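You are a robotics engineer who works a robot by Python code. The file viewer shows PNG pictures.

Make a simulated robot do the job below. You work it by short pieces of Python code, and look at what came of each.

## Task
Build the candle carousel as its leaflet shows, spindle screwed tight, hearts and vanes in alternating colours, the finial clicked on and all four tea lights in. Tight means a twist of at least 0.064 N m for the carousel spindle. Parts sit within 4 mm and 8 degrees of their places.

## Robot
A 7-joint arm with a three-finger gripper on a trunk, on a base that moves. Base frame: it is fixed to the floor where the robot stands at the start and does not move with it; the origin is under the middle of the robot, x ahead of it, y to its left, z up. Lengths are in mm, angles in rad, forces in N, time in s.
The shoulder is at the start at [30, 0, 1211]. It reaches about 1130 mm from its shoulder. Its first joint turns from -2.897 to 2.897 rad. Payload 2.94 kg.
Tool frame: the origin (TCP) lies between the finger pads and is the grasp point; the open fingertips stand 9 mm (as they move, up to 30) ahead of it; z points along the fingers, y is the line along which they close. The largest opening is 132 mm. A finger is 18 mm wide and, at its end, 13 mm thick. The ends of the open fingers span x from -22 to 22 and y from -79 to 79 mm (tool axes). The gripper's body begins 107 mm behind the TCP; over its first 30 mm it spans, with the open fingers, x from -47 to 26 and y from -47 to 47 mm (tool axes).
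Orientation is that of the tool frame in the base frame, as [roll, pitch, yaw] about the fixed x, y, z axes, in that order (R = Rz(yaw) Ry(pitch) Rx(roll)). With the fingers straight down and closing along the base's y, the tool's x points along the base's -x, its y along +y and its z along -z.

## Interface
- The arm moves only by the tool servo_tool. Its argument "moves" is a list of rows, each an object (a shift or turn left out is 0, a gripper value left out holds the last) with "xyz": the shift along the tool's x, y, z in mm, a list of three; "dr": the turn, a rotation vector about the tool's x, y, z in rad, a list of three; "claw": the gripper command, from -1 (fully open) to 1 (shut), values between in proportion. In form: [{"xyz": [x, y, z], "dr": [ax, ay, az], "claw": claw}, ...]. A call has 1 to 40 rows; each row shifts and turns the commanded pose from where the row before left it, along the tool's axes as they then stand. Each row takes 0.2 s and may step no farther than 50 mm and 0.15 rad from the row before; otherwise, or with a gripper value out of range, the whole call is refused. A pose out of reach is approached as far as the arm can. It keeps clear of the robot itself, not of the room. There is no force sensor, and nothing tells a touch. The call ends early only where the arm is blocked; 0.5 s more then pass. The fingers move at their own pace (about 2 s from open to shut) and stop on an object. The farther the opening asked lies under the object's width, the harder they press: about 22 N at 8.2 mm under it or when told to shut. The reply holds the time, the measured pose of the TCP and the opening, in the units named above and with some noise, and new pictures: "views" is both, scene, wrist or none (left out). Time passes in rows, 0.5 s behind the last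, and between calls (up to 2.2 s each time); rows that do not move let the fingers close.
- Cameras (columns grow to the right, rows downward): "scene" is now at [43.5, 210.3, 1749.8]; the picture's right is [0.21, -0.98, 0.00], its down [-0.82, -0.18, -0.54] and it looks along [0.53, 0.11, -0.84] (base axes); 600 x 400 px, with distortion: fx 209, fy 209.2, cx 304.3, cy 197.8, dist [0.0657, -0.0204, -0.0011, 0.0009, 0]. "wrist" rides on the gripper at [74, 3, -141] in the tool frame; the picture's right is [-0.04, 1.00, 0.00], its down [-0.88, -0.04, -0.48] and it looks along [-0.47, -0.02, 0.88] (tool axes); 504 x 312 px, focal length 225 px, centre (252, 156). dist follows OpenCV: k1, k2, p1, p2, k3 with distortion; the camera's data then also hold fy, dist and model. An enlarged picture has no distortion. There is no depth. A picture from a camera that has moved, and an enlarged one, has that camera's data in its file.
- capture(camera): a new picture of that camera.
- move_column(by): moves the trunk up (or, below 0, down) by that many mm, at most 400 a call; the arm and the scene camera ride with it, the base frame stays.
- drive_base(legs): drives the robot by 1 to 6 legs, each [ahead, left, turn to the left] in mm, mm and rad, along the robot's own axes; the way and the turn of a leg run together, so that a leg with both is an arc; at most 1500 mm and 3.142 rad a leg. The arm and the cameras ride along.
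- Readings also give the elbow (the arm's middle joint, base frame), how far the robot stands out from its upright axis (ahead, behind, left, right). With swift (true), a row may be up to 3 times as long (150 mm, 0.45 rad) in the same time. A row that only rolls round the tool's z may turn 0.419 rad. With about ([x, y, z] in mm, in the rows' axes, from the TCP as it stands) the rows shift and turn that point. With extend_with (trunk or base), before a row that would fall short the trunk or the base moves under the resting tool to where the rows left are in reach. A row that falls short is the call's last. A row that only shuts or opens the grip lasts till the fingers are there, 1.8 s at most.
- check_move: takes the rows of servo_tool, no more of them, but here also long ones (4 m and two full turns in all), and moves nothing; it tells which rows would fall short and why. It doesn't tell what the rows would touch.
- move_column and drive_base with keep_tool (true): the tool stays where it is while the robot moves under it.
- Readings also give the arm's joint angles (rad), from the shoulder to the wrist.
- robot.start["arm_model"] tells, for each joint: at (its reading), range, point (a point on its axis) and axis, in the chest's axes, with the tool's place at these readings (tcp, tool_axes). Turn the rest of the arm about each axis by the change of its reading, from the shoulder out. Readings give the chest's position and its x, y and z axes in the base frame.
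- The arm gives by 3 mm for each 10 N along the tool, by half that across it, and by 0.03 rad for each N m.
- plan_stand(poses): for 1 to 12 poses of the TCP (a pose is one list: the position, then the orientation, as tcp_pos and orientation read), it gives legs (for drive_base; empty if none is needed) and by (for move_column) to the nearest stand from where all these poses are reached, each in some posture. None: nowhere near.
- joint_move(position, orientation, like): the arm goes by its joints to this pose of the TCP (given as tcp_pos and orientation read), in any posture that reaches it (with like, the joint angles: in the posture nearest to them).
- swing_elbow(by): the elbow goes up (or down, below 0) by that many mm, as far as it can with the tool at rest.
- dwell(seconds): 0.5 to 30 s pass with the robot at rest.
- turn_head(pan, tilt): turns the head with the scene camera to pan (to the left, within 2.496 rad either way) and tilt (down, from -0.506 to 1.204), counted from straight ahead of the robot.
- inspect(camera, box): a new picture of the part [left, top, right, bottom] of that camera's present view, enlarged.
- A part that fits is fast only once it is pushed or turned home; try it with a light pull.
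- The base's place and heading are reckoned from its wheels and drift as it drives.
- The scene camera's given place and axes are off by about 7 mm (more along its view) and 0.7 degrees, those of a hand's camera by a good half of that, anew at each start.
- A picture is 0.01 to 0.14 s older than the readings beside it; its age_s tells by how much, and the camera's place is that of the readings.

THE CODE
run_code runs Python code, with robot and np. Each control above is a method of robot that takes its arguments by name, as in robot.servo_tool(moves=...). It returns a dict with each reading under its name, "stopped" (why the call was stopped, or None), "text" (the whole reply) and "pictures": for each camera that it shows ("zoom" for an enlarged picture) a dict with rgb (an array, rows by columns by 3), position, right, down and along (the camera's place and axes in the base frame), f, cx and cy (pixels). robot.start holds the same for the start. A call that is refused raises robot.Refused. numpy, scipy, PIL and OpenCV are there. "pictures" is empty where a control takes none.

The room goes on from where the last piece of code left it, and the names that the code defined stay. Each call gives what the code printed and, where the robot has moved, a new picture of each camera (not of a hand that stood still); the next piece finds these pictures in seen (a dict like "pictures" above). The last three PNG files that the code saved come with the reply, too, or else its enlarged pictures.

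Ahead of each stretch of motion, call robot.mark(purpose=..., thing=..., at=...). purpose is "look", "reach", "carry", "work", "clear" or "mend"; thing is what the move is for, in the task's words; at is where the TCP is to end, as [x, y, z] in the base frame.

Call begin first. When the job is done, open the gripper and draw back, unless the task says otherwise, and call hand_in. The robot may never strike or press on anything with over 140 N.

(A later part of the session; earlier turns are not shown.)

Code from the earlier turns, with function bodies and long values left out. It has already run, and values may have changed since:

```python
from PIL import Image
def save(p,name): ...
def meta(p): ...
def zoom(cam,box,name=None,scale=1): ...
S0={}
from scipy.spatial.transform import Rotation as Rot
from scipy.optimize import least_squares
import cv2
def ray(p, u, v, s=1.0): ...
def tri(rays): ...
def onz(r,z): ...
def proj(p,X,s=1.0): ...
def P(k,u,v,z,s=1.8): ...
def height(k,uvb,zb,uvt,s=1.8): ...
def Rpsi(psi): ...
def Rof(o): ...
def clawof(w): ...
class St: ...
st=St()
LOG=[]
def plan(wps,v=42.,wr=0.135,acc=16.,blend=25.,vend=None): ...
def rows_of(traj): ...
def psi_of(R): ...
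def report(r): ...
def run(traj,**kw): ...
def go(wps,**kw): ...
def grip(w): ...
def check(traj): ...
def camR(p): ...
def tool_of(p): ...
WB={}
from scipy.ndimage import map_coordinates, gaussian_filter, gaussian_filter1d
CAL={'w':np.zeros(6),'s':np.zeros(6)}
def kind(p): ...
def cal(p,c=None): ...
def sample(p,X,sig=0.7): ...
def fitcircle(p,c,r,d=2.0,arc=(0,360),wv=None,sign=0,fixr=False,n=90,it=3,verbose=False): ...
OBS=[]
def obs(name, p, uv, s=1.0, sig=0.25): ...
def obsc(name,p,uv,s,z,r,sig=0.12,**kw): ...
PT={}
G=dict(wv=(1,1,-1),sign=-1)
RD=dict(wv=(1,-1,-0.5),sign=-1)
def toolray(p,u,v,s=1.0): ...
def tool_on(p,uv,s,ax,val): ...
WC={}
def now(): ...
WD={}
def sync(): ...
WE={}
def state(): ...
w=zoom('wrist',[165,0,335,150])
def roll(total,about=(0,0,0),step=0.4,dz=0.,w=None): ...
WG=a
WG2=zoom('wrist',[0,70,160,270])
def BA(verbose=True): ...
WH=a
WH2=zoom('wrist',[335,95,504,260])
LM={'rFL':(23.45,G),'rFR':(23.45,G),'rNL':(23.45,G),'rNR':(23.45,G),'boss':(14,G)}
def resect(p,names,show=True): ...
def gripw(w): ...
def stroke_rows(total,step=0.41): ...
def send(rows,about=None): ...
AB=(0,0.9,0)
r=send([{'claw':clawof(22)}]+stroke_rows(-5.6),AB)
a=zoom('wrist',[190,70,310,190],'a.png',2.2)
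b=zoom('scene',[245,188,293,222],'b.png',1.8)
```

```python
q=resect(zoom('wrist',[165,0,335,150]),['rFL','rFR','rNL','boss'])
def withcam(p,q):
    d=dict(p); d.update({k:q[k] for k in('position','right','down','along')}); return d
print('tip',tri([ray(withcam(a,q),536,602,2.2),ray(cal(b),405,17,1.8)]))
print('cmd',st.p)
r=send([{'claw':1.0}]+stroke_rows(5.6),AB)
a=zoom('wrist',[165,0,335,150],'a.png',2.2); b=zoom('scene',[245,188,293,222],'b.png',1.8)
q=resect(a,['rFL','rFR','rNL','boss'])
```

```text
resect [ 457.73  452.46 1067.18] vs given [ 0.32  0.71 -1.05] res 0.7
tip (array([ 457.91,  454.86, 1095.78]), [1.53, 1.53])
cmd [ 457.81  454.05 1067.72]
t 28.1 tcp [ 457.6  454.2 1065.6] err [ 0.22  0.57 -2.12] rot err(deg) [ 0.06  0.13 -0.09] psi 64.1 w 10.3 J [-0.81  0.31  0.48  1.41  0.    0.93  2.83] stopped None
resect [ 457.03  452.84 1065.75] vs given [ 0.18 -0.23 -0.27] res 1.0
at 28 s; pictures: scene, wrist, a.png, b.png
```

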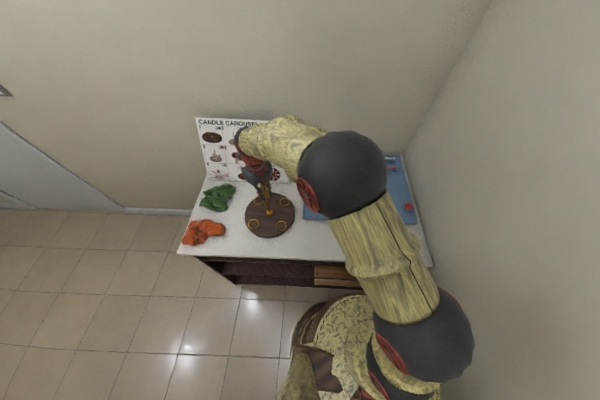

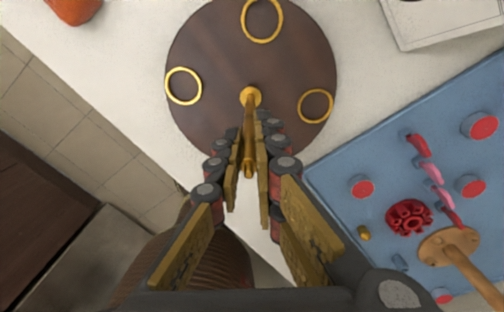

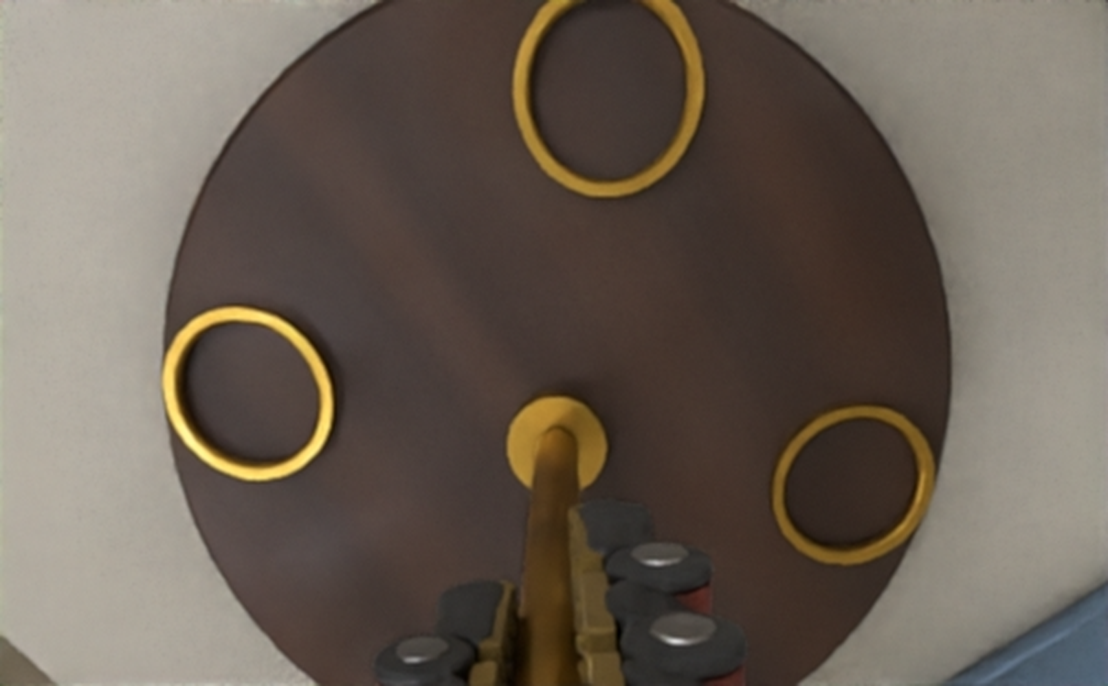

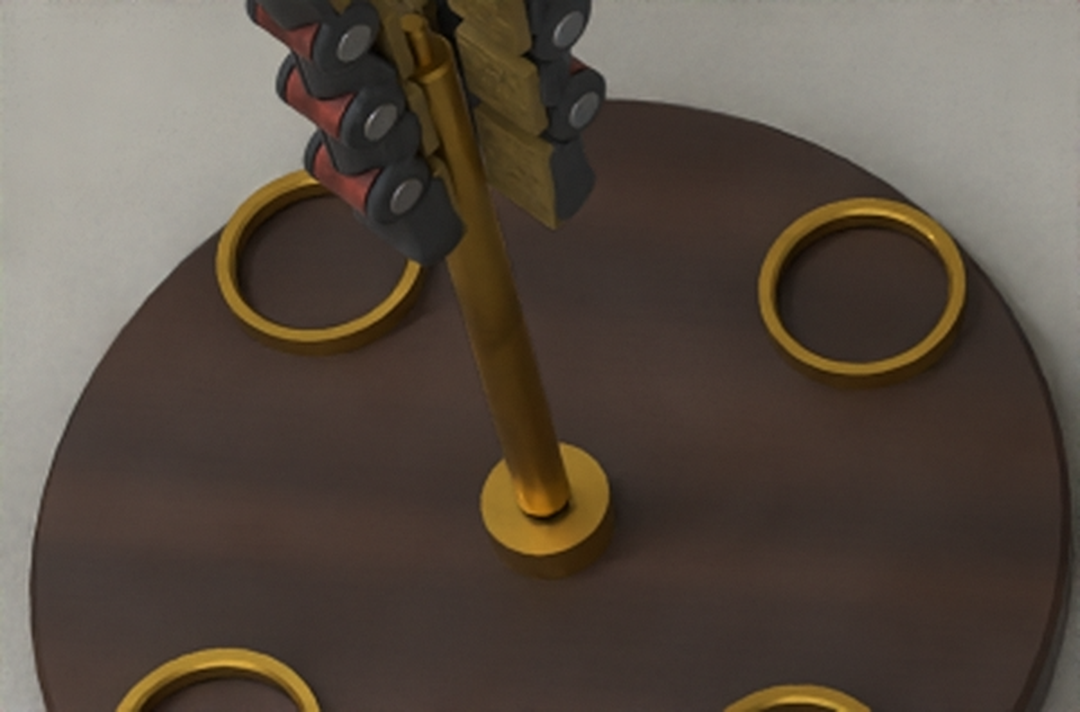

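```python
from PIL import ImageDraw
def circ(c,r,n=60,a0=0,a1=360):
    a=np.radians(np.linspace(a0,a1,n)); return np.array(c,float)+r*np.stack([np.cos(a),np.sin(a),0*a],1)
def overlay(p,curves,name,s=2.0,crop=None,gain=1.0,cam=None):
    q=cal(p) if cam is None else withcam(p,cam)
    im=Image.fromarray(np.clip(np.asarray(p['rgb']).astype(float)*gain,0,255).astype(np.uint8)); im=im.resize((int(im.width*s),int(im.height*s)),Image.BICUBIC); d=ImageDraw.Draw(im)
    cols=['lime','cyan','yellow','white','magenta']
    for i,C in enumerate(curves):
        col=cols[i%5]
        if isinstance(C,tuple): C,col=C
        uv=proj(q,np.atleast_2d(C),s)
        if len(uv)==1: u,v=uv[0]; d.line([u-4,v,u+4,v],fill=col); d.line([u,v-4,u,v+4],fill=col)
        else: d.line([tuple(x) for x in uv],fill=col)
    if crop: im=im.crop(crop)
    im.save(name)
B=PT['boss']
c,r_,res=fitcircle(b,B,14,d=3,**G); print(c-B)
for k in ['rFL','rFR']: print(fitcircle(b,PT[k],23.45,d=3,**G)[0]-PT[k])
Bs=c
overlay(b,[circ(Bs,14),circ(Bs,6,a0=130,a1=300),np.array([Bs,Bs+[0,0,182]]),circ(Bs+[0,0,171],6)],'a.png',s=5,crop=(1000,0,1900,1700),gain=1.4)
overlay(b,[circ(Bs,6,a0=130,a1=300)],'b.png',s=10,crop=(2750,2400,3350,3250),gain=1.4)
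```

```text
[-0.03  0.1   0.  ]
[-0.49 -0.08  0.  ]
[0.08 0.13 0.  ]
at 28 s; pictures: a.png, b.png
```

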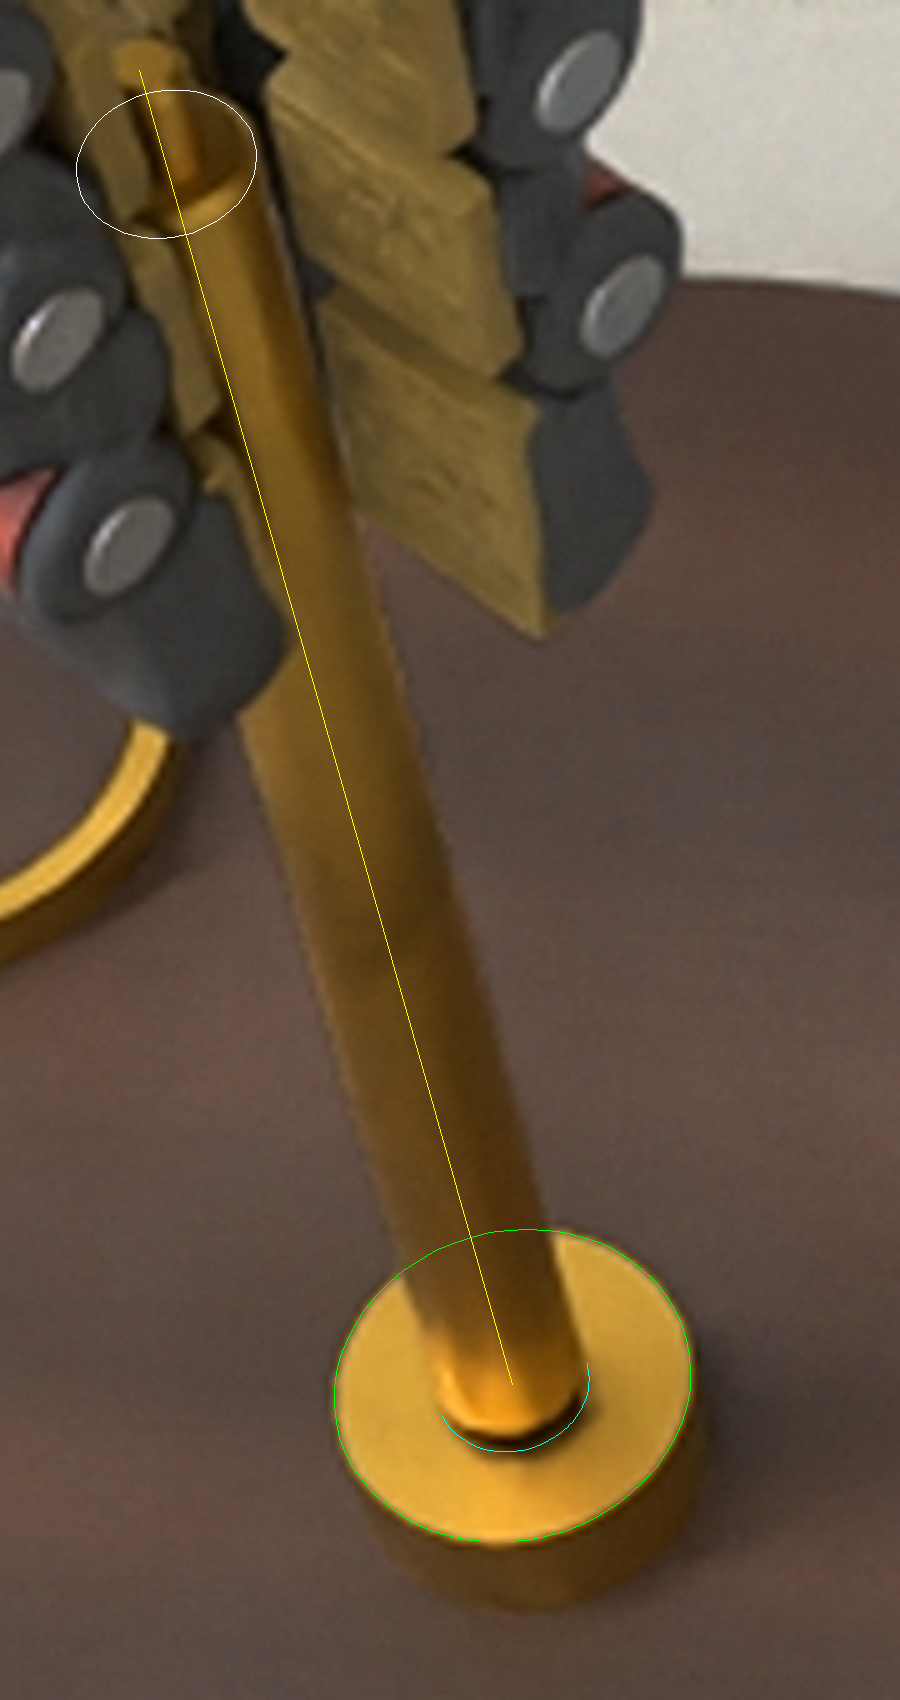

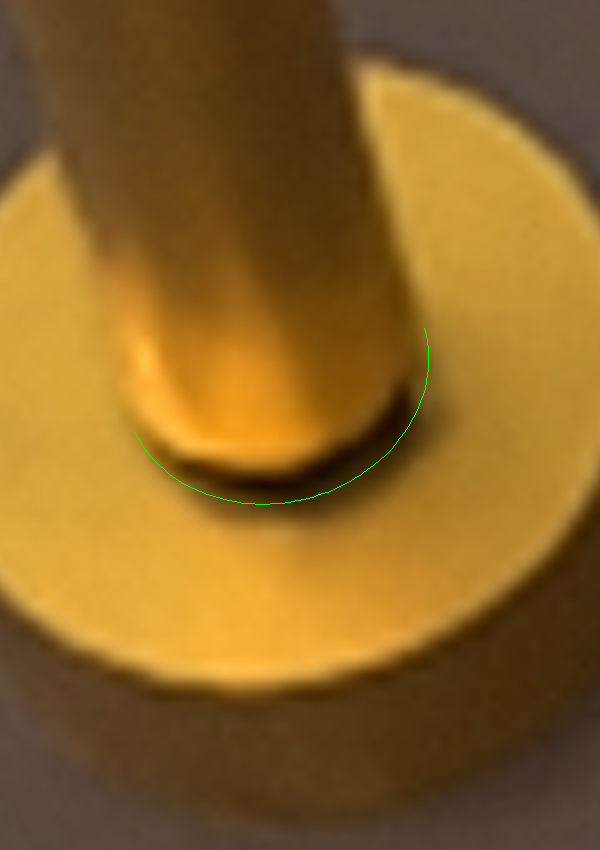

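```python
def gapview():
    global a,b
    a=zoom('wrist',[165,0,335,150],'a.png',1.5); b=zoom('scene',[245,188,293,222])
    c,r_,res=fitcircle(b,PT['boss'],14,d=3,**G); print('boss shift',c-PT['boss'])
    overlay(b,[circ(c,6,a0=130,a1=300)],'b.png',s=10,crop=(2750,2400,3350,3250),gain=1.4)
def plate_angle(p,names):
    out=[]
    c0=fitcircle(p,PT['boss'],14,d=4,**G)[0]
    for k in names:
        best=None
        for da in np.radians(np.arange(-30,6,2.)):
            g=PT['boss']+Rot.from_rotvec([0,0,da]).apply(PT[k]-PT['boss'])
            S=sample(p,circ(g,22,30)); sc=np.nanmean(S@[1,1,-1.5])
            if best is None or sc>best[0]: best=(sc,g)
        c=fitcircle(p,best[1],23.45,d=3,**G)[0]; u=PT[k]-PT['boss']; v=c-c0
        out.append(np.degrees(np.arctan2(u[0]*v[1]-u[1]*v[0],u[:2]@v[:2])))
    return np.round(out,2)
r=send([{'claw':clawof(22)}]+stroke_rows(-5.6)+[{'claw':1.0},{'xyz':[0,0,1.5]}]+stroke_rows(5.6),AB)
gapview(); print(plate_angle(a,['rFL','rFR','rNL']))
q=resect(a,['rFL','rFR','rNL','boss'])
```

```text
t 36.2 tcp [ 457.5  454.1 1065.9] err [ 0.12  0.47 -0.32] rot err(deg) [ 0.14 -0.11 -0.43] psi 63.7 w 10.3 J [-0.81  0.32  0.48  1.41  0.    0.93  2.84] stopped None
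boss shift [0.01 0.05 0.  ]
[-0.14 -0.13  0.06]
resect [ 456.92  452.83 1066.1 ] vs given [ 0.15 -0.12 -0.14] res 1.7
at 36 s; pictures: scene, wrist, a.png, b.png
```

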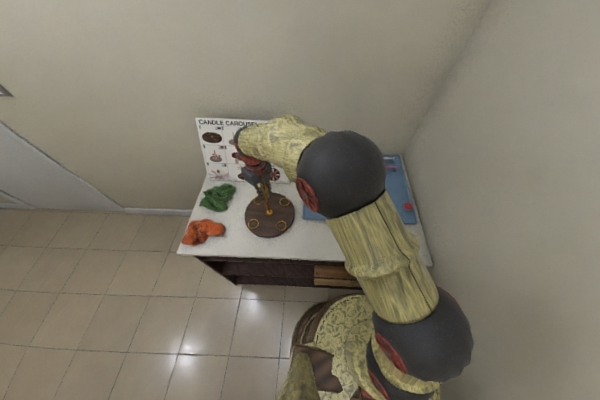

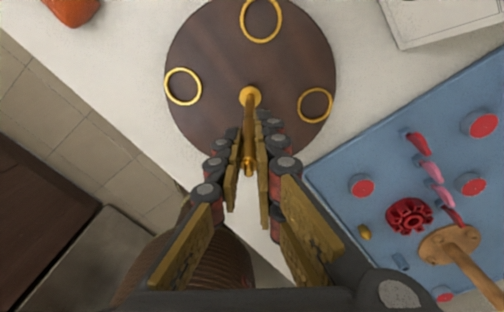

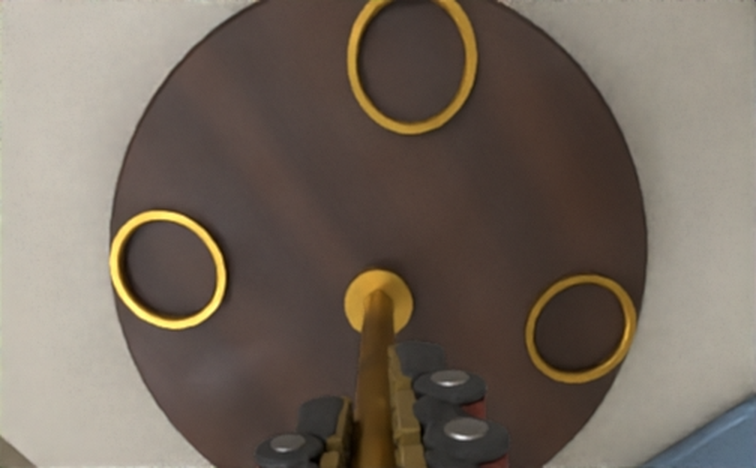

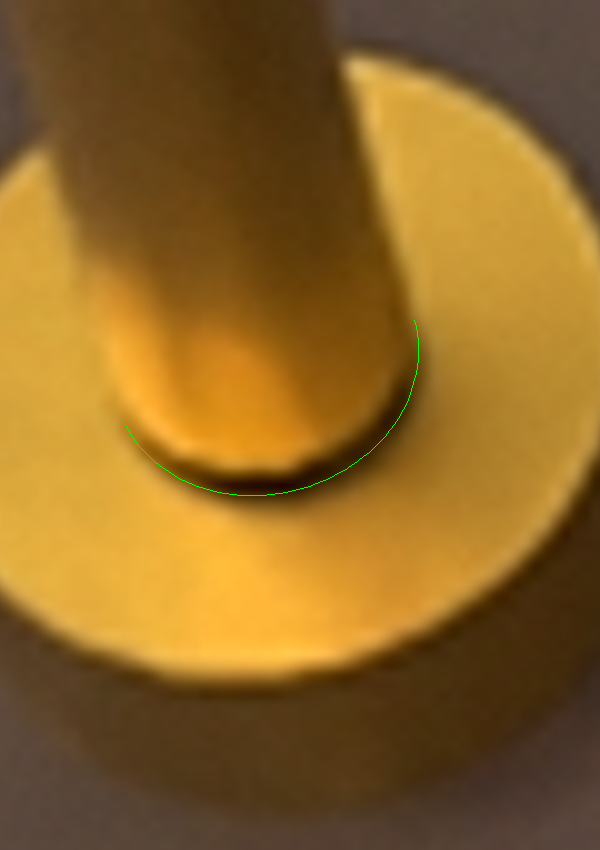

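```python
r=send([{'claw':clawof(22)}]+stroke_rows(-5.6)+[{'claw':1.0},{'xyz':[0,0,1.8]}]+stroke_rows(3.2),AB)
gapview(); print(plate_angle(a,['rNR','rFR','rNL']))
q=resect(a,['rNR','rFR','rNL','boss'])
```

```text
t 43.1 tcp [ 459.1  453.4 1064.1] err [ 0.57  1.   -0.32] rot err(deg) [0.08 0.03 0.04] psi 201.7 w 10.3 J [-0.81  0.32  0.48  1.41  0.    0.93  0.43] stopped None
boss shift [-0.03  0.03  0.  ]
[0.1  0.1  0.16]
resect [ 459.    452.82 1064.8 ] vs given [ 0.14 -1.22 -0.09] res 0.9
at 43 s; pictures: scene, wrist, a.png, b.png
```

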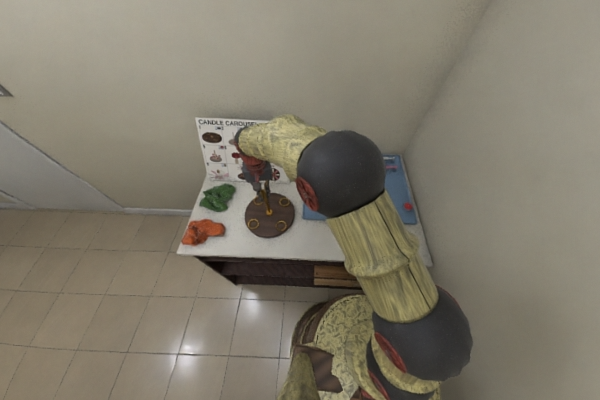

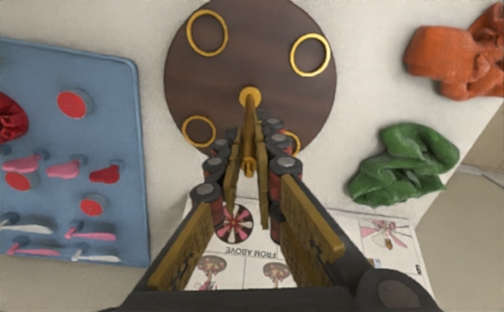

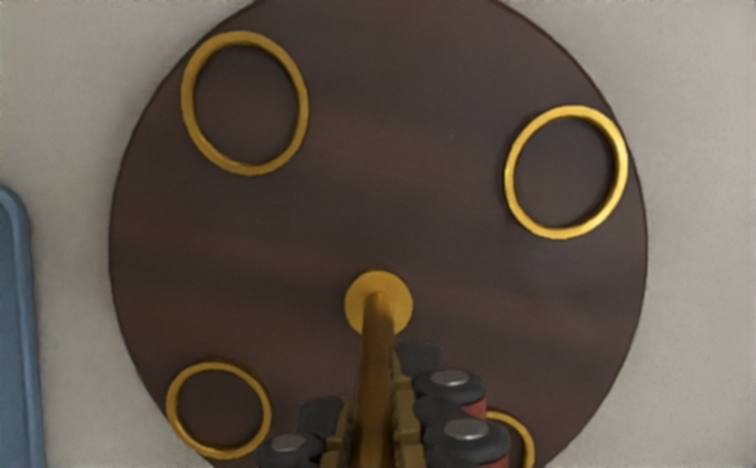

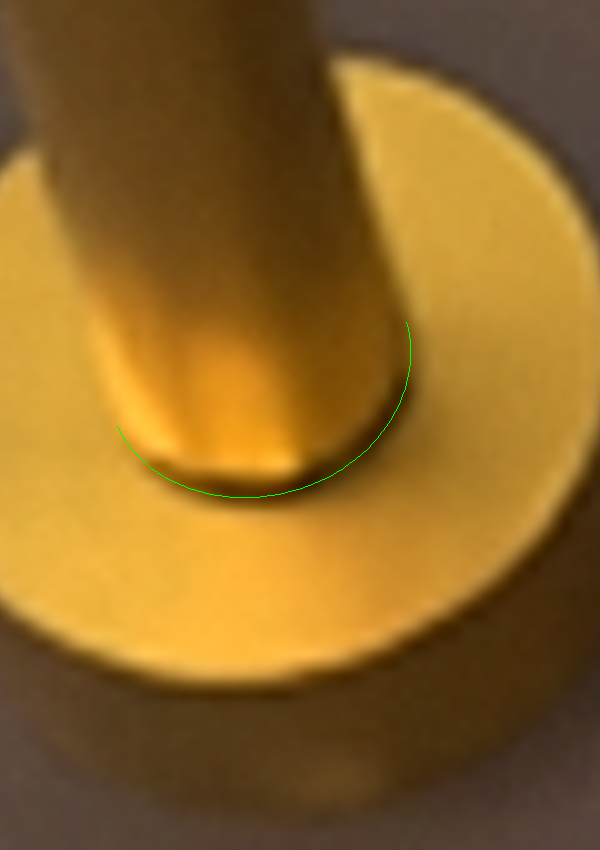

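```python
def plate_angle_scene():
    z=zoom('scene',[232,188,308,240]); return plate_angle(z,['rNL','rNR','rFR'])
for i in range(4):
    r=send(stroke_rows(0.6),AB)
    ang=plate_angle_scene(); print(ang)
    if abs(np.median(ang))>0.8: break
gapview()
```

```text
t 44.0 tcp [ 457.8  453.1 1064.9] err [-0.19  0.74  0.48] rot err(deg) [ 0.03 -0.01 -0.32] psi 167.0 w 10.3 J [-0.81  0.32  0.48  1.41  0.    0.93  1.04] stopped None
[-0.06 -0.05  0.09]
t 44.7 tcp [ 457.3  453.4 1064.8] err [-0.23  0.78  0.38] rot err(deg) [-0.03 -0.23 -0.2 ] psi 132.7 w 10.3 J [-0.81  0.32  0.48  1.41 -0.    0.93  1.64] stopped None
[-0.03 -0.03  0.05]
t 45.8 tcp [ 457.5  452.7 1064.9] err [ 0.2  -0.4   0.48] rot err(deg) [-0.05 -0.04 -0.32] psi 98.2 w 10.3 J [-0.81  0.32  0.48  1.41  0.    0.93  2.24] stopped None
[-0.03 -0.04  0.08]
t 46.5 tcp [ 457.7  453.4 1063.4] err [ 0.32 -0.23 -1.02] rot err(deg) [ 0.09  0.19 -0.2 ] psi 63.9 w 10.3 J [-0.81  0.32  0.48  1.41  0.    0.93  2.84] stopped None
[-0.04 -0.06  0.09]
boss shift [-0.11  0.03  0.  ]
at 47 s; pictures: scene, wrist, a.png, b.png
```

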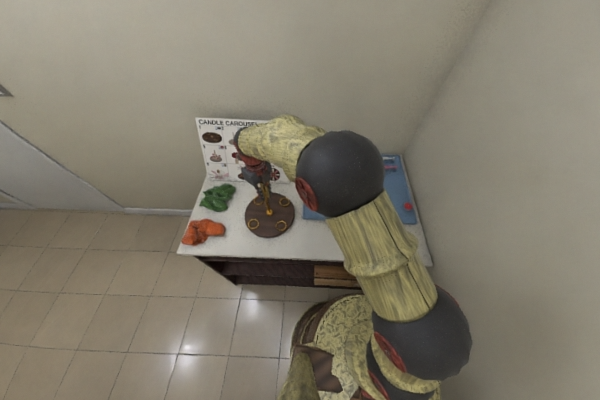

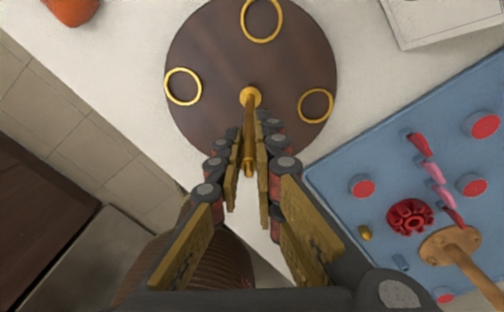

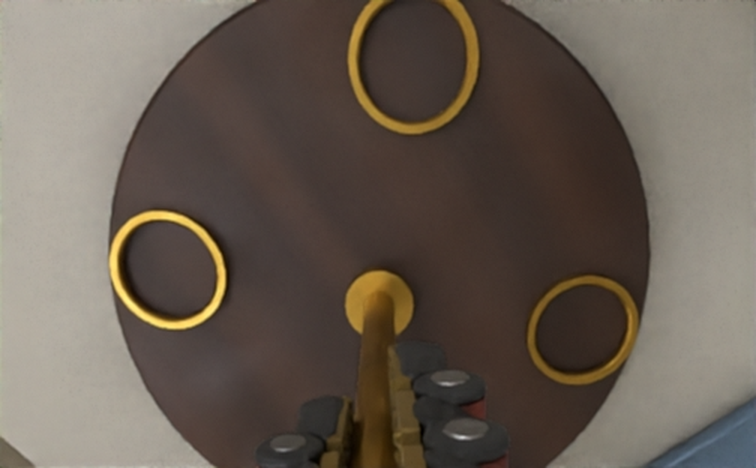

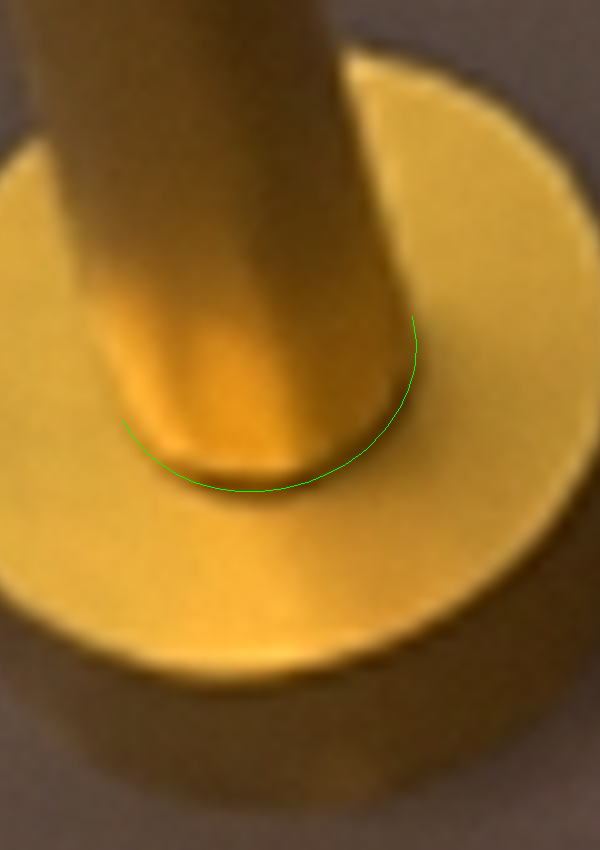

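```python
def footcrop():
    z=zoom('scene',[245,188,293,222]); c,r_,res=fitcircle(z,PT['boss'],14,d=3,**G); u,v=proj(cal(z),c)
    M=np.array([[1/6.,0,u-30],[0,1/6.,v-40]]); return cv2.warpAffine(np.asarray(z['rgb']),M,(360,420),flags=cv2.INTER_CUBIC|cv2.WARP_INVERSE_MAP)
crops=[footcrop()]
r=send([{'claw':clawof(22)}]+stroke_rows(-5.6)+[{'claw':1.0},{'xyz':[0,0,1.2]}]+stroke_rows(0.6),AB)
for i in range(5):
    if i: r=send(stroke_rows(0.6),AB)
    ang=plate_angle_scene(); print(ang); crops.append(footcrop())
    if abs(np.median(ang))>0.8: break
while len(crops)%3: crops.append(np.zeros_like(crops[0]))
Image.fromarray(np.clip(np.vstack([np.hstack(crops[i:i+3]) for i in range(0,len(crops),3)])*1.4,0,255).astype(np.uint8)).save('a.png')
```

```text
t 52.4 tcp [ 457.7  455.1 1062.3] err [-0.64  0.97 -0.92] rot err(deg) [-0.23 -0.14  0.04] psi 350.7 w 10.3 J [-0.82  0.33  0.48  1.41 -0.    0.93 -2.16] stopped None
[-0.05 -0.06  0.08]
t 53.1 tcp [ 458.1  455.  1062.2] err [-0.72  1.11 -1.02] rot err(deg) [-0.15 -0.02 -0.19] psi 316.1 w 10.3 J [-0.82  0.33  0.48  1.41 -0.    0.93 -1.56] stopped None
[-0.03 -0.05  0.05]
t 54.0 tcp [ 457.6  455.1 1063.8] err [-1.47  1.68  0.58] rot err(deg) [-0.16 -0.07 -0.25] psi 281.6 w 10.3 J [-0.81  0.32  0.48  1.41 -0.    0.93 -0.96] stopped None
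[-0.01 -0.05  0.05]
t 54.8 tcp [ 459.1  453.8 1063.6] err [0.08 0.91 0.38] rot err(deg) [-0.19 -0.02 -0.31] psi 247.2 w 10.3 J [-0.81  0.32  0.48  1.41 -0.    0.93 -0.36] stopped None
[-0.   -0.02  0.06]
t 55.6 tcp [ 458.8  453.3 1063.4] err [0.12 0.82 0.18] rot err(deg) [-0.03 -0.02  0.1 ] psi 213.2 w 10.3 J [-0.81  0.32  0.48  1.41  0.    0.93  0.23] stopped None
[-0.   -0.07  0.04]
at 56 s; pictures: scene, wrist, a.png
```

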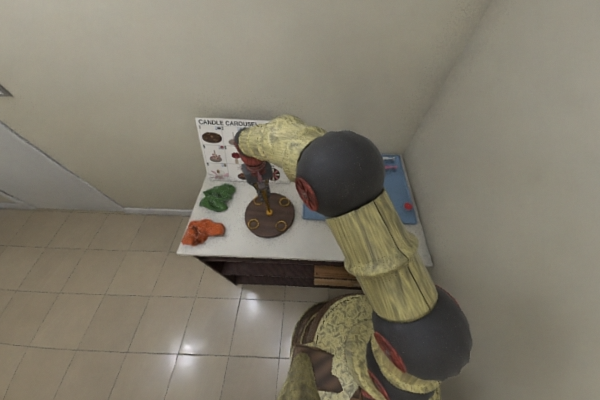

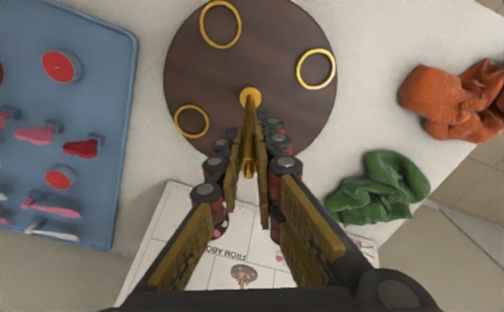

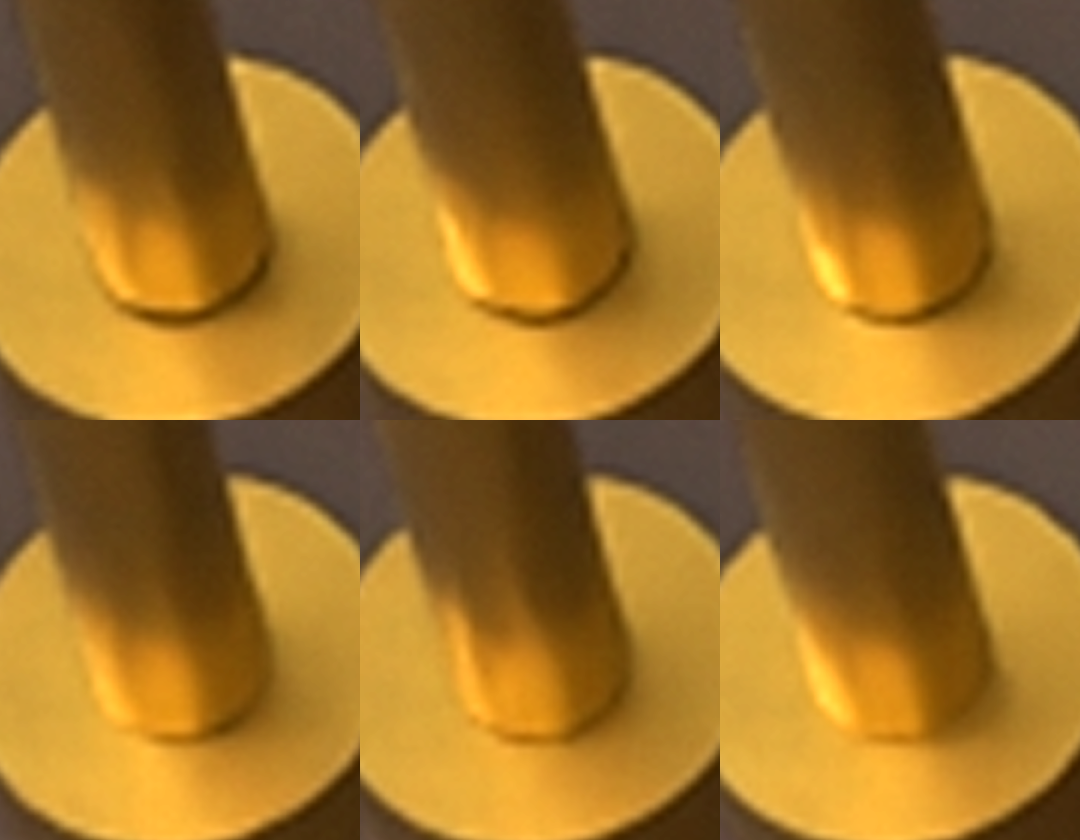

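```python
crops=[footcrop()]
for i in range(5):
    r=send(stroke_rows(0.4,0.2),AB)
    ang=plate_angle_scene(); print(ang); crops.append(footcrop())
    if abs(np.median(ang))>0.8: break
while len(crops)%3: crops.append(np.zeros_like(crops[0]))
Image.fromarray(np.clip(np.vstack([np.hstack(crops[i:i+3]) for i in range(0,len(crops),3)])*1.4,0,255).astype(np.uint8)).save('a.png')
```

```text
t 56.5 tcp [ 457.9  452.9 1061.6] err [-0.45  0.55 -1.62] rot err(deg) [0.13 0.14 0.32] psi 190.5 w 10.3 J [-0.81  0.32  0.48  1.41  0.    0.92  0.62] stopped None
[-0.03 -0.05  0.05]
t 57.4 tcp [ 457.6  452.8 1061.6] err [-0.39  0.44 -1.62] rot err(deg) [0.11 0.09 0.03] psi 167.3 w 10.3 J [-0.81  0.32  0.48  1.41  0.    0.92  1.03] stopped None
[-0.04 -0.07  0.04]
t 58.2 tcp [ 457.3  453.5 1062.9] err [-0.37  0.99 -0.32] rot err(deg) [ 0.15 -0.04  0.14] psi 144.5 w 10.3 J [-0.81  0.32  0.48  1.42  0.    0.92  1.43] stopped None
[-0.07 -0.05  0.08]
t 59.0 tcp [ 457.2  453.8 1062.8] err [-0.23  1.03 -0.42] rot err(deg) [ 0.14 -0.22 -0.09] psi 121.4 w 10.3 J [-0.81  0.31  0.48  1.42  0.    0.92  1.84] stopped None
[-0.01 -0.05  0.04]
t 59.7 tcp [ 457.1  453.6 1062. ] err [-0.2   0.5  -1.22] rot err(deg) [0.16 0.06 0.31] psi 98.8 w 10.3 J [-0.81  0.32  0.48  1.41  0.    0.92  2.23] stopped None
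[-0.02 -0.06  0.01]
at 60 s; pictures: scene, wrist, a.png
```

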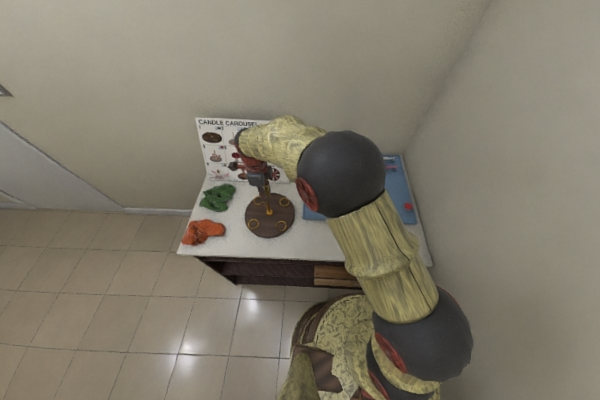

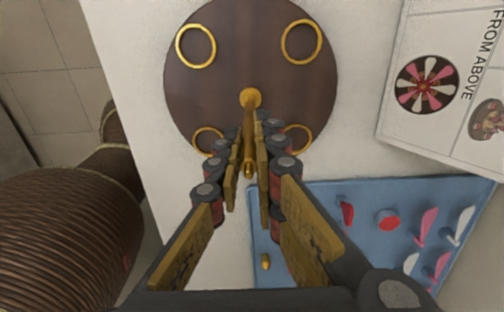

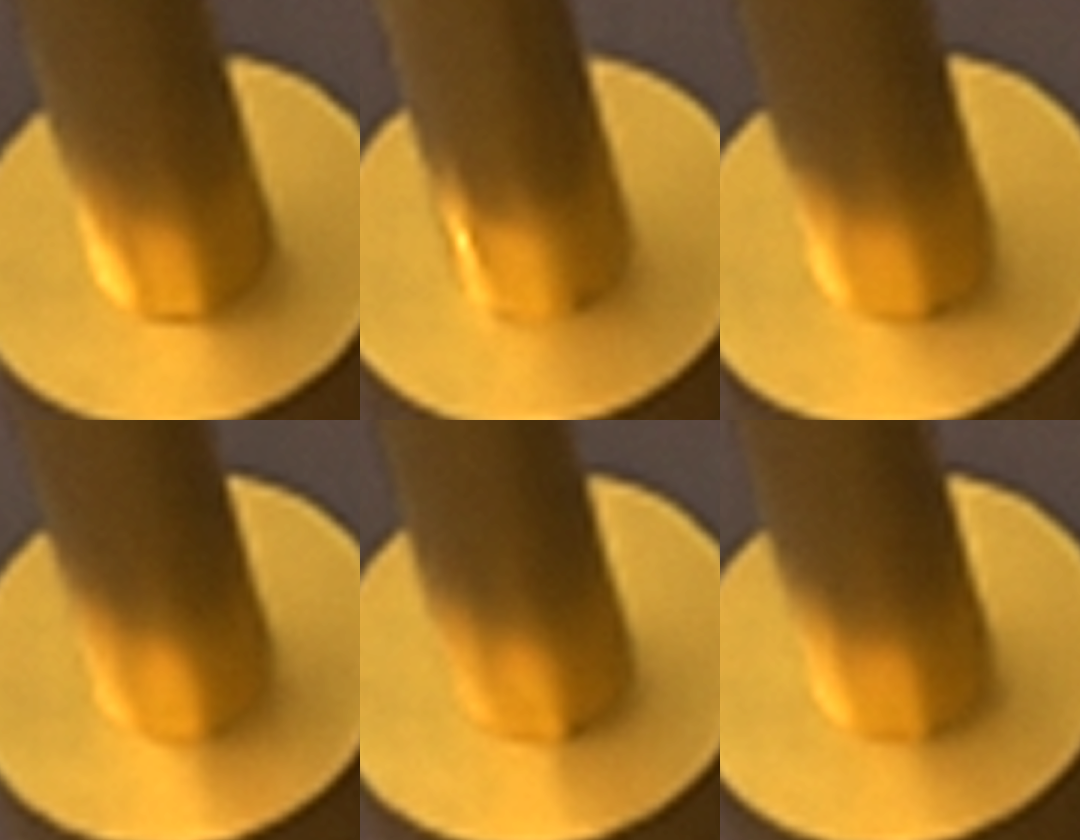

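```python
def tipcrop():
    z=zoom('wrist',[222,150,274,182]); return cv2.resize(np.asarray(z['rgb'])[:, 132:372],(360,468),interpolation=cv2.INTER_CUBIC)
crops=[footcrop()]; tips=[tipcrop()]
for i in range(2):
    r=send(stroke_rows(0.3,0.15),AB)
    ang=plate_angle_scene(); print(ang); crops.append(footcrop()); tips.append(tipcrop())
    if abs(np.median(ang))>0.8: break
Image.fromarray(np.clip(np.vstack([np.hstack(crops),np.hstack(tips)])*1.4,0,255).astype(np.uint8)).save('a.png')
```

```text
t 60.5 tcp [ 456.9  453.7 1061.9] err [-0.4   0.33 -1.32] rot err(deg) [ 0.27 -0.13  0.31] psi 81.6 w 10.3 J [-0.81  0.31  0.48  1.42  0.    0.92  2.53] stopped None
[-0.06 -0.08  0.07]
t 61.2 tcp [ 457.1  454.3 1061.3] err [-0.28  0.67 -1.92] rot err(deg) [0.14 0.03 0.2 ] psi 64.3 w 10.3 J [-0.81  0.32  0.48  1.41  0.    0.92  2.83] stopped None
[-0.04 -0.02  0.04]
at 61 s; pictures: scene, wrist, a.png
```

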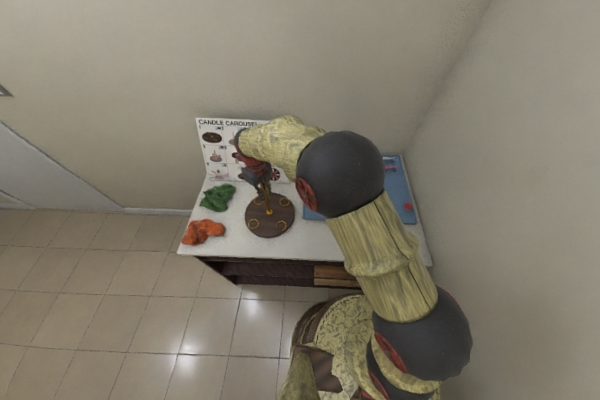

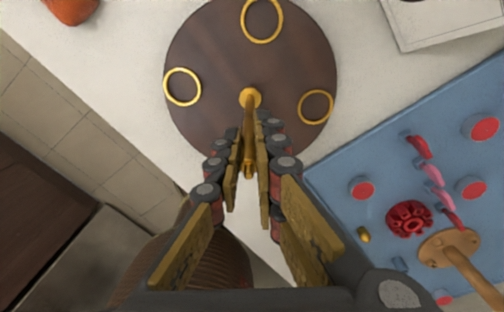

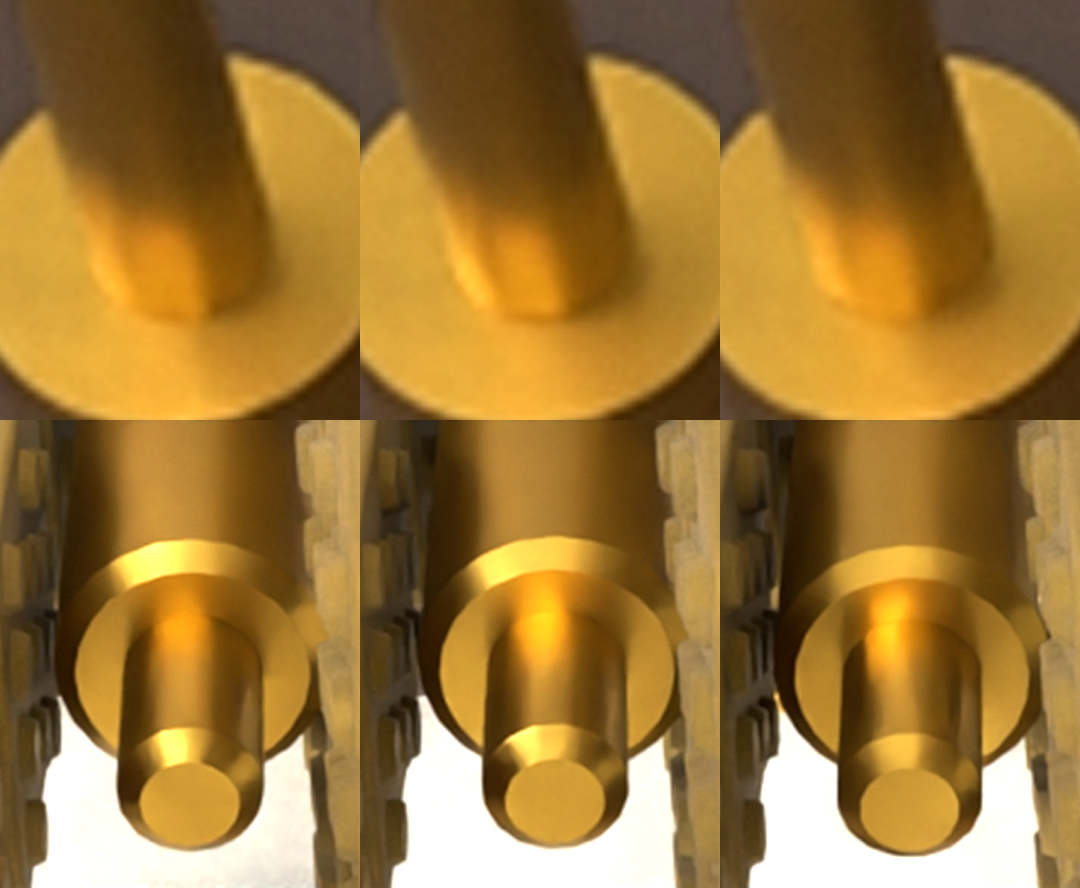

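```python
def poly_phase(im,c0,r0,a0,a1,dr=7,Ns=(16,18,20,24,28,32,36,48)):
    g=gaussian_filter(np.asarray(im).astype(float).sum(2),1.2)
    a=np.radians(np.arange(a0,a1,1.0)); c=np.array(c0,float); rr=np.full(len(a),float(r0[0]))
    rr=1/np.sqrt((np.cos(a)/r0[0])**2+(np.sin(a)/r0[1])**2)
    t=np.linspace(-dr,dr,71); X=c[0]+np.cos(a)[:,None]*(rr[:,None]+t); Y=c[1]+np.sin(a)[:,None]*(rr[:,None]+t)
    S=map_coordinates(g,[Y,X],order=3); Gd=np.abs(np.gradient(S,axis=1)); i=Gd.argmax(1)
    w=np.maximum(Gd-0.6*Gd.max(1,keepdims=True),0)*(np.abs(np.arange(71)-i[:,None])<15); e=rr+(w*t).sum(1)/w.sum(1)
    # angle on the undistorted circle
    th=np.unwrap(np.arctan2(np.sin(a)/r0[1],np.cos(a)/r0[0]))
    from scipy.ndimage import gaussian_filter1d as gf
    res=e-gf(e,9,mode='nearest'); res=np.clip(res,-1,1)
    out={}
    for N in Ns:
        z=(res*np.exp(-1j*N*th)).mean()*2; out[N]=(round(abs(z),2),round(np.degrees(-np.angle(z))/N,1))
    return out,res
for im,c,c2 in zip(tips,[(193,252),(197,250),(192,259)],[(190,385),(195,382),(189,390)]):
    print(poly_phase(im,c,(117,98),170,370)[0]); print('   ',poly_phase(im,(c2[0],c2[1]-12),(72,58),10,170,dr=8)[0])
Image.fromarray(cv2.resize(np.clip(np.hstack([t[90:460] for t in tips])*1.3,0,255).astype(np.uint8),None,fx=1.5,fy=1.5,interpolation=cv2.INTER_CUBIC)).save('a.png')
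```

```text
{16: (np.float64(0.18), np.float64(-3.3)), 18: (np.float64(0.04), np.float64(-7.9)), 20: (np.float64(0.1), np.float64(-3.9)), 24: (np.float64(0.36), np.float64(-0.2)), 28: (np.float64(0.17), np.float64(-5.0)), 32: (np.float64(0.1), np.float64(4.3)), 36: (np.float64(0.09), np.float64(1.9)), 48: (np.float64(0.15), np.float64(-1.1))}
    {16: (np.float64(0.23), np.float64(2.1)), 18: (np.float64(0.04), np.float64(-2.5)), 20: (np.float64(0.09), np.float64(-2.5)), 24: (np.float64(0.01), np.float64(-5.5)), 28: (np.float64(0.04), np.float64(-6.2)), 32: (np.float64(0.02), np.float64(5.3)), 36: (np.float64(0.07), np.float64(5.0)), 48: (np.float64(0.02), np.float64(0.4))}
{16: (np.float64(0.13), np.float64(-5.1)), 18: (np.float64(0.13), np.float64(-6.9)), 20: (np.float64(0.11), np.float64(-8.4)), 24: (np.float64(0.23), np.float64(-1.5)), 28: (np.float64(0.02), np.float64(-2.4)), 32: (np.float64(0.07), np.float64(2.3)), 36: (np.float64(0.07), np.float64(-1.5)), 48: (np.float64(0.03), np.float64(-2.8))}
    {16: (np.float64(0.32), np.float64(6.2)), 18: (np.float64(0.07), np.float64(-2.1)), 20: (np.float64(0.09), np.float64(-0.5)), 24: (np.float64(0.08), np.float64(-0.4)), 28: (np.float64(0.06), np.float64(-1.5)), 32: (np.float64(0.05), np.float64(5.4)), 36: (np.float64(0.03), np.float64(4.5)), 48: (np.float64(0.04), np.float64(-0.3))}
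{16: (np.float64(0.08), np.float64(-2.1)), 18: (np.float64(0.21), np.float64(4.6)), 20: (np.float64(0.2), np.float64(-5.5)), 24: (np.float64(0.18), np.float64(-2.2)), 28: (np.float64(0.06), np.float64(-4.8)), 32: (np.float64(0.05), np.float64(-4.5)), 36: (np.float64(0.06), np.float64(-1.0)), 48: (np.float64(0.03), np.float64(-3.3))}
    {16: (np.float64(0.29), np.float64(10.6)), 18: (np.float64(0.02), np.float64(-3.3)), 20: (np.float64(0.09), np.float64(-1.4)), 24: (np.float64(0.06), np.float64(0.9)), 28: (np.float64(0.0), np.float64(-1.4)), 32: (np.float64(0.05), np.float64(0.6)), 36: (np.float64(0.04), np.float64(-4.5)), 48: (np.float64(0.01), np.float64(-1.8))}
at 61 s; pictures: a.png
```

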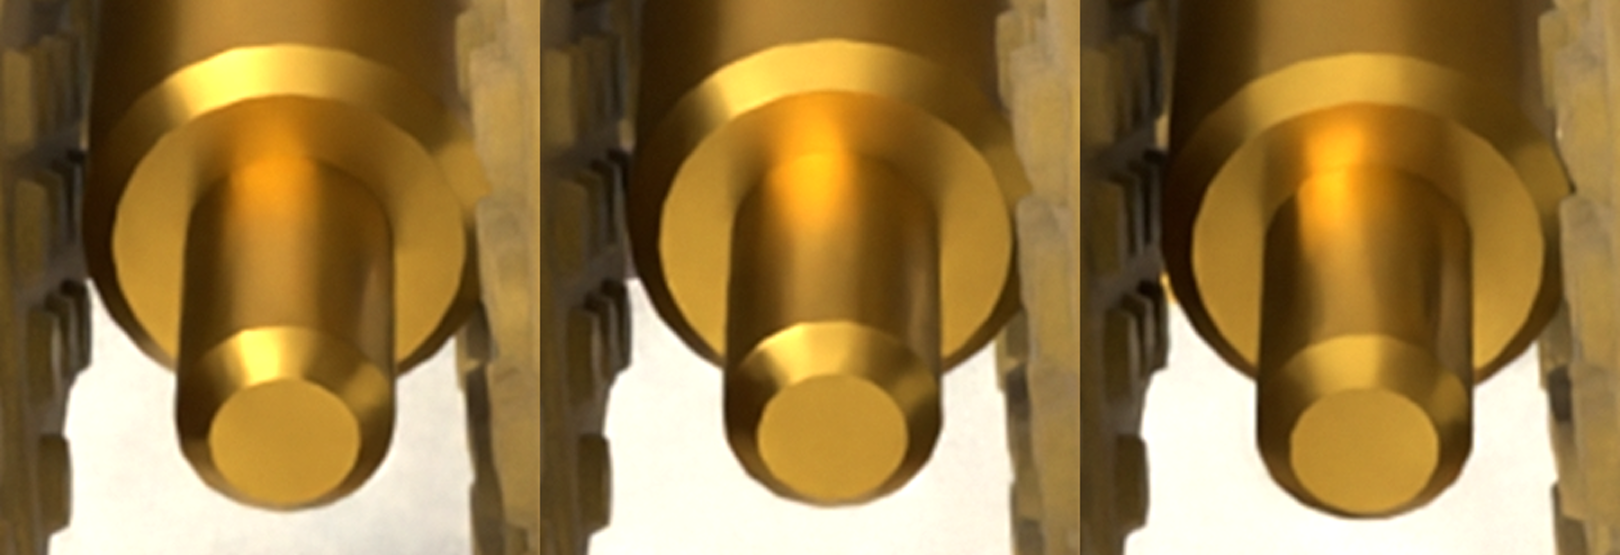

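```python
def rectify(p,c,half,res=0.1,ang=0.,cam=None,gain=1.3):
    # top-down view of the plane z=c[2]; up = direction ang (deg) in the base frame
    n=int(2*half/res); t=(np.arange(n)-n/2+0.5)*res; a=np.radians(ang); f=np.array([np.cos(a),np.sin(a),0]); l=np.array([-np.sin(a),np.cos(a),0])
    X=np.array(c,float)-t[:,None,None]*f-t[None,:,None]*l
    uv=proj(cal(p) if cam is None else withcam(p,cam),X).astype(np.float32)
    return np.clip(cv2.remap(np.asarray(p['rgb']),uv[...,0],uv[...,1],cv2.INTER_CUBIC).astype(float)*gain,0,255).astype(np.uint8)
def T(*rs):
    X,e=tri([ray(cal(p),u,v,s) for p,(u,v),s in rs]); return X,e
socks=[T((S0['sp'],(285,363),1.8),(WC['tt'],(604,430),2),(WD['tt'],(659,372),2),(WB['sp'],(683,227),2)),
       T((S0['sp'],(350,238),1.8),(WB['sp'],(666,323),2)),
       T((WC['tt'],(326,180),2),(WD['tt'],(397,152),2),(WB['sp'],(522,290),2)),
       T((WC['tt'],(589,181),2),(WD['tt'],(639,154),2),(WB['sp'],(534,187),2))]
TT=np.array([663.2,-8.6,0])
for X,e in socks: d=X-TT; print(X,e,'r %.1f ang %.1f'%(np.hypot(*d[:2]),np.degrees(np.arctan2(d[1],d[0]))))
Image.fromarray(np.hstack([rectify(WD['tt'],[663.2,-8.6,899],62,0.2),rectify(S0['sp'],[663.2,-8.6,899],62,0.2)])).save('a.png')
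print('shoulder',fitcircle(WD['tt'],[663,-8.6,1022],13,d=2.5,arc=(170,260)),fitcircle(WD['tt'],[663,-8.6,891],13,d=2.5,arc=(170,290)))
print(T((S0['sp'],(512,127),1.8),(WC['tt'],(307,470),2),(WD['tt'],(334,474),2)))
SJ=zoom('scene',[190,112,300,188],'b.png',1.6)
```

```text
[643.62  30.53 902.46] [0.3, 0.59, 0.54, 0.49] r 43.8 ang 116.6
[701.72  10.93 902.5 ] [0.16, 0.16] r 43.2 ang 26.9
[682.04 -47.83 904.6 ] [0.71, 0.54, 1.16] r 43.5 ang -64.3
[623.17 -28.21 902.62] [0.41, 0.53, 0.74] r 44.6 ang -153.9
shoulder (array([ 664.  ,   -7.43, 1022.  ]), np.float64(14.893192128990993), np.float64(0.1271136328068696)) (array([663.53,  -8.92, 891.  ]), np.float64(12.511350808501295), np.float64(0.08380311733301316))
(array([ 662.97,   -9.71, 1021.86]), [0.49, 0.7, 0.71])
at 61 s; pictures: a.png, b.png
```

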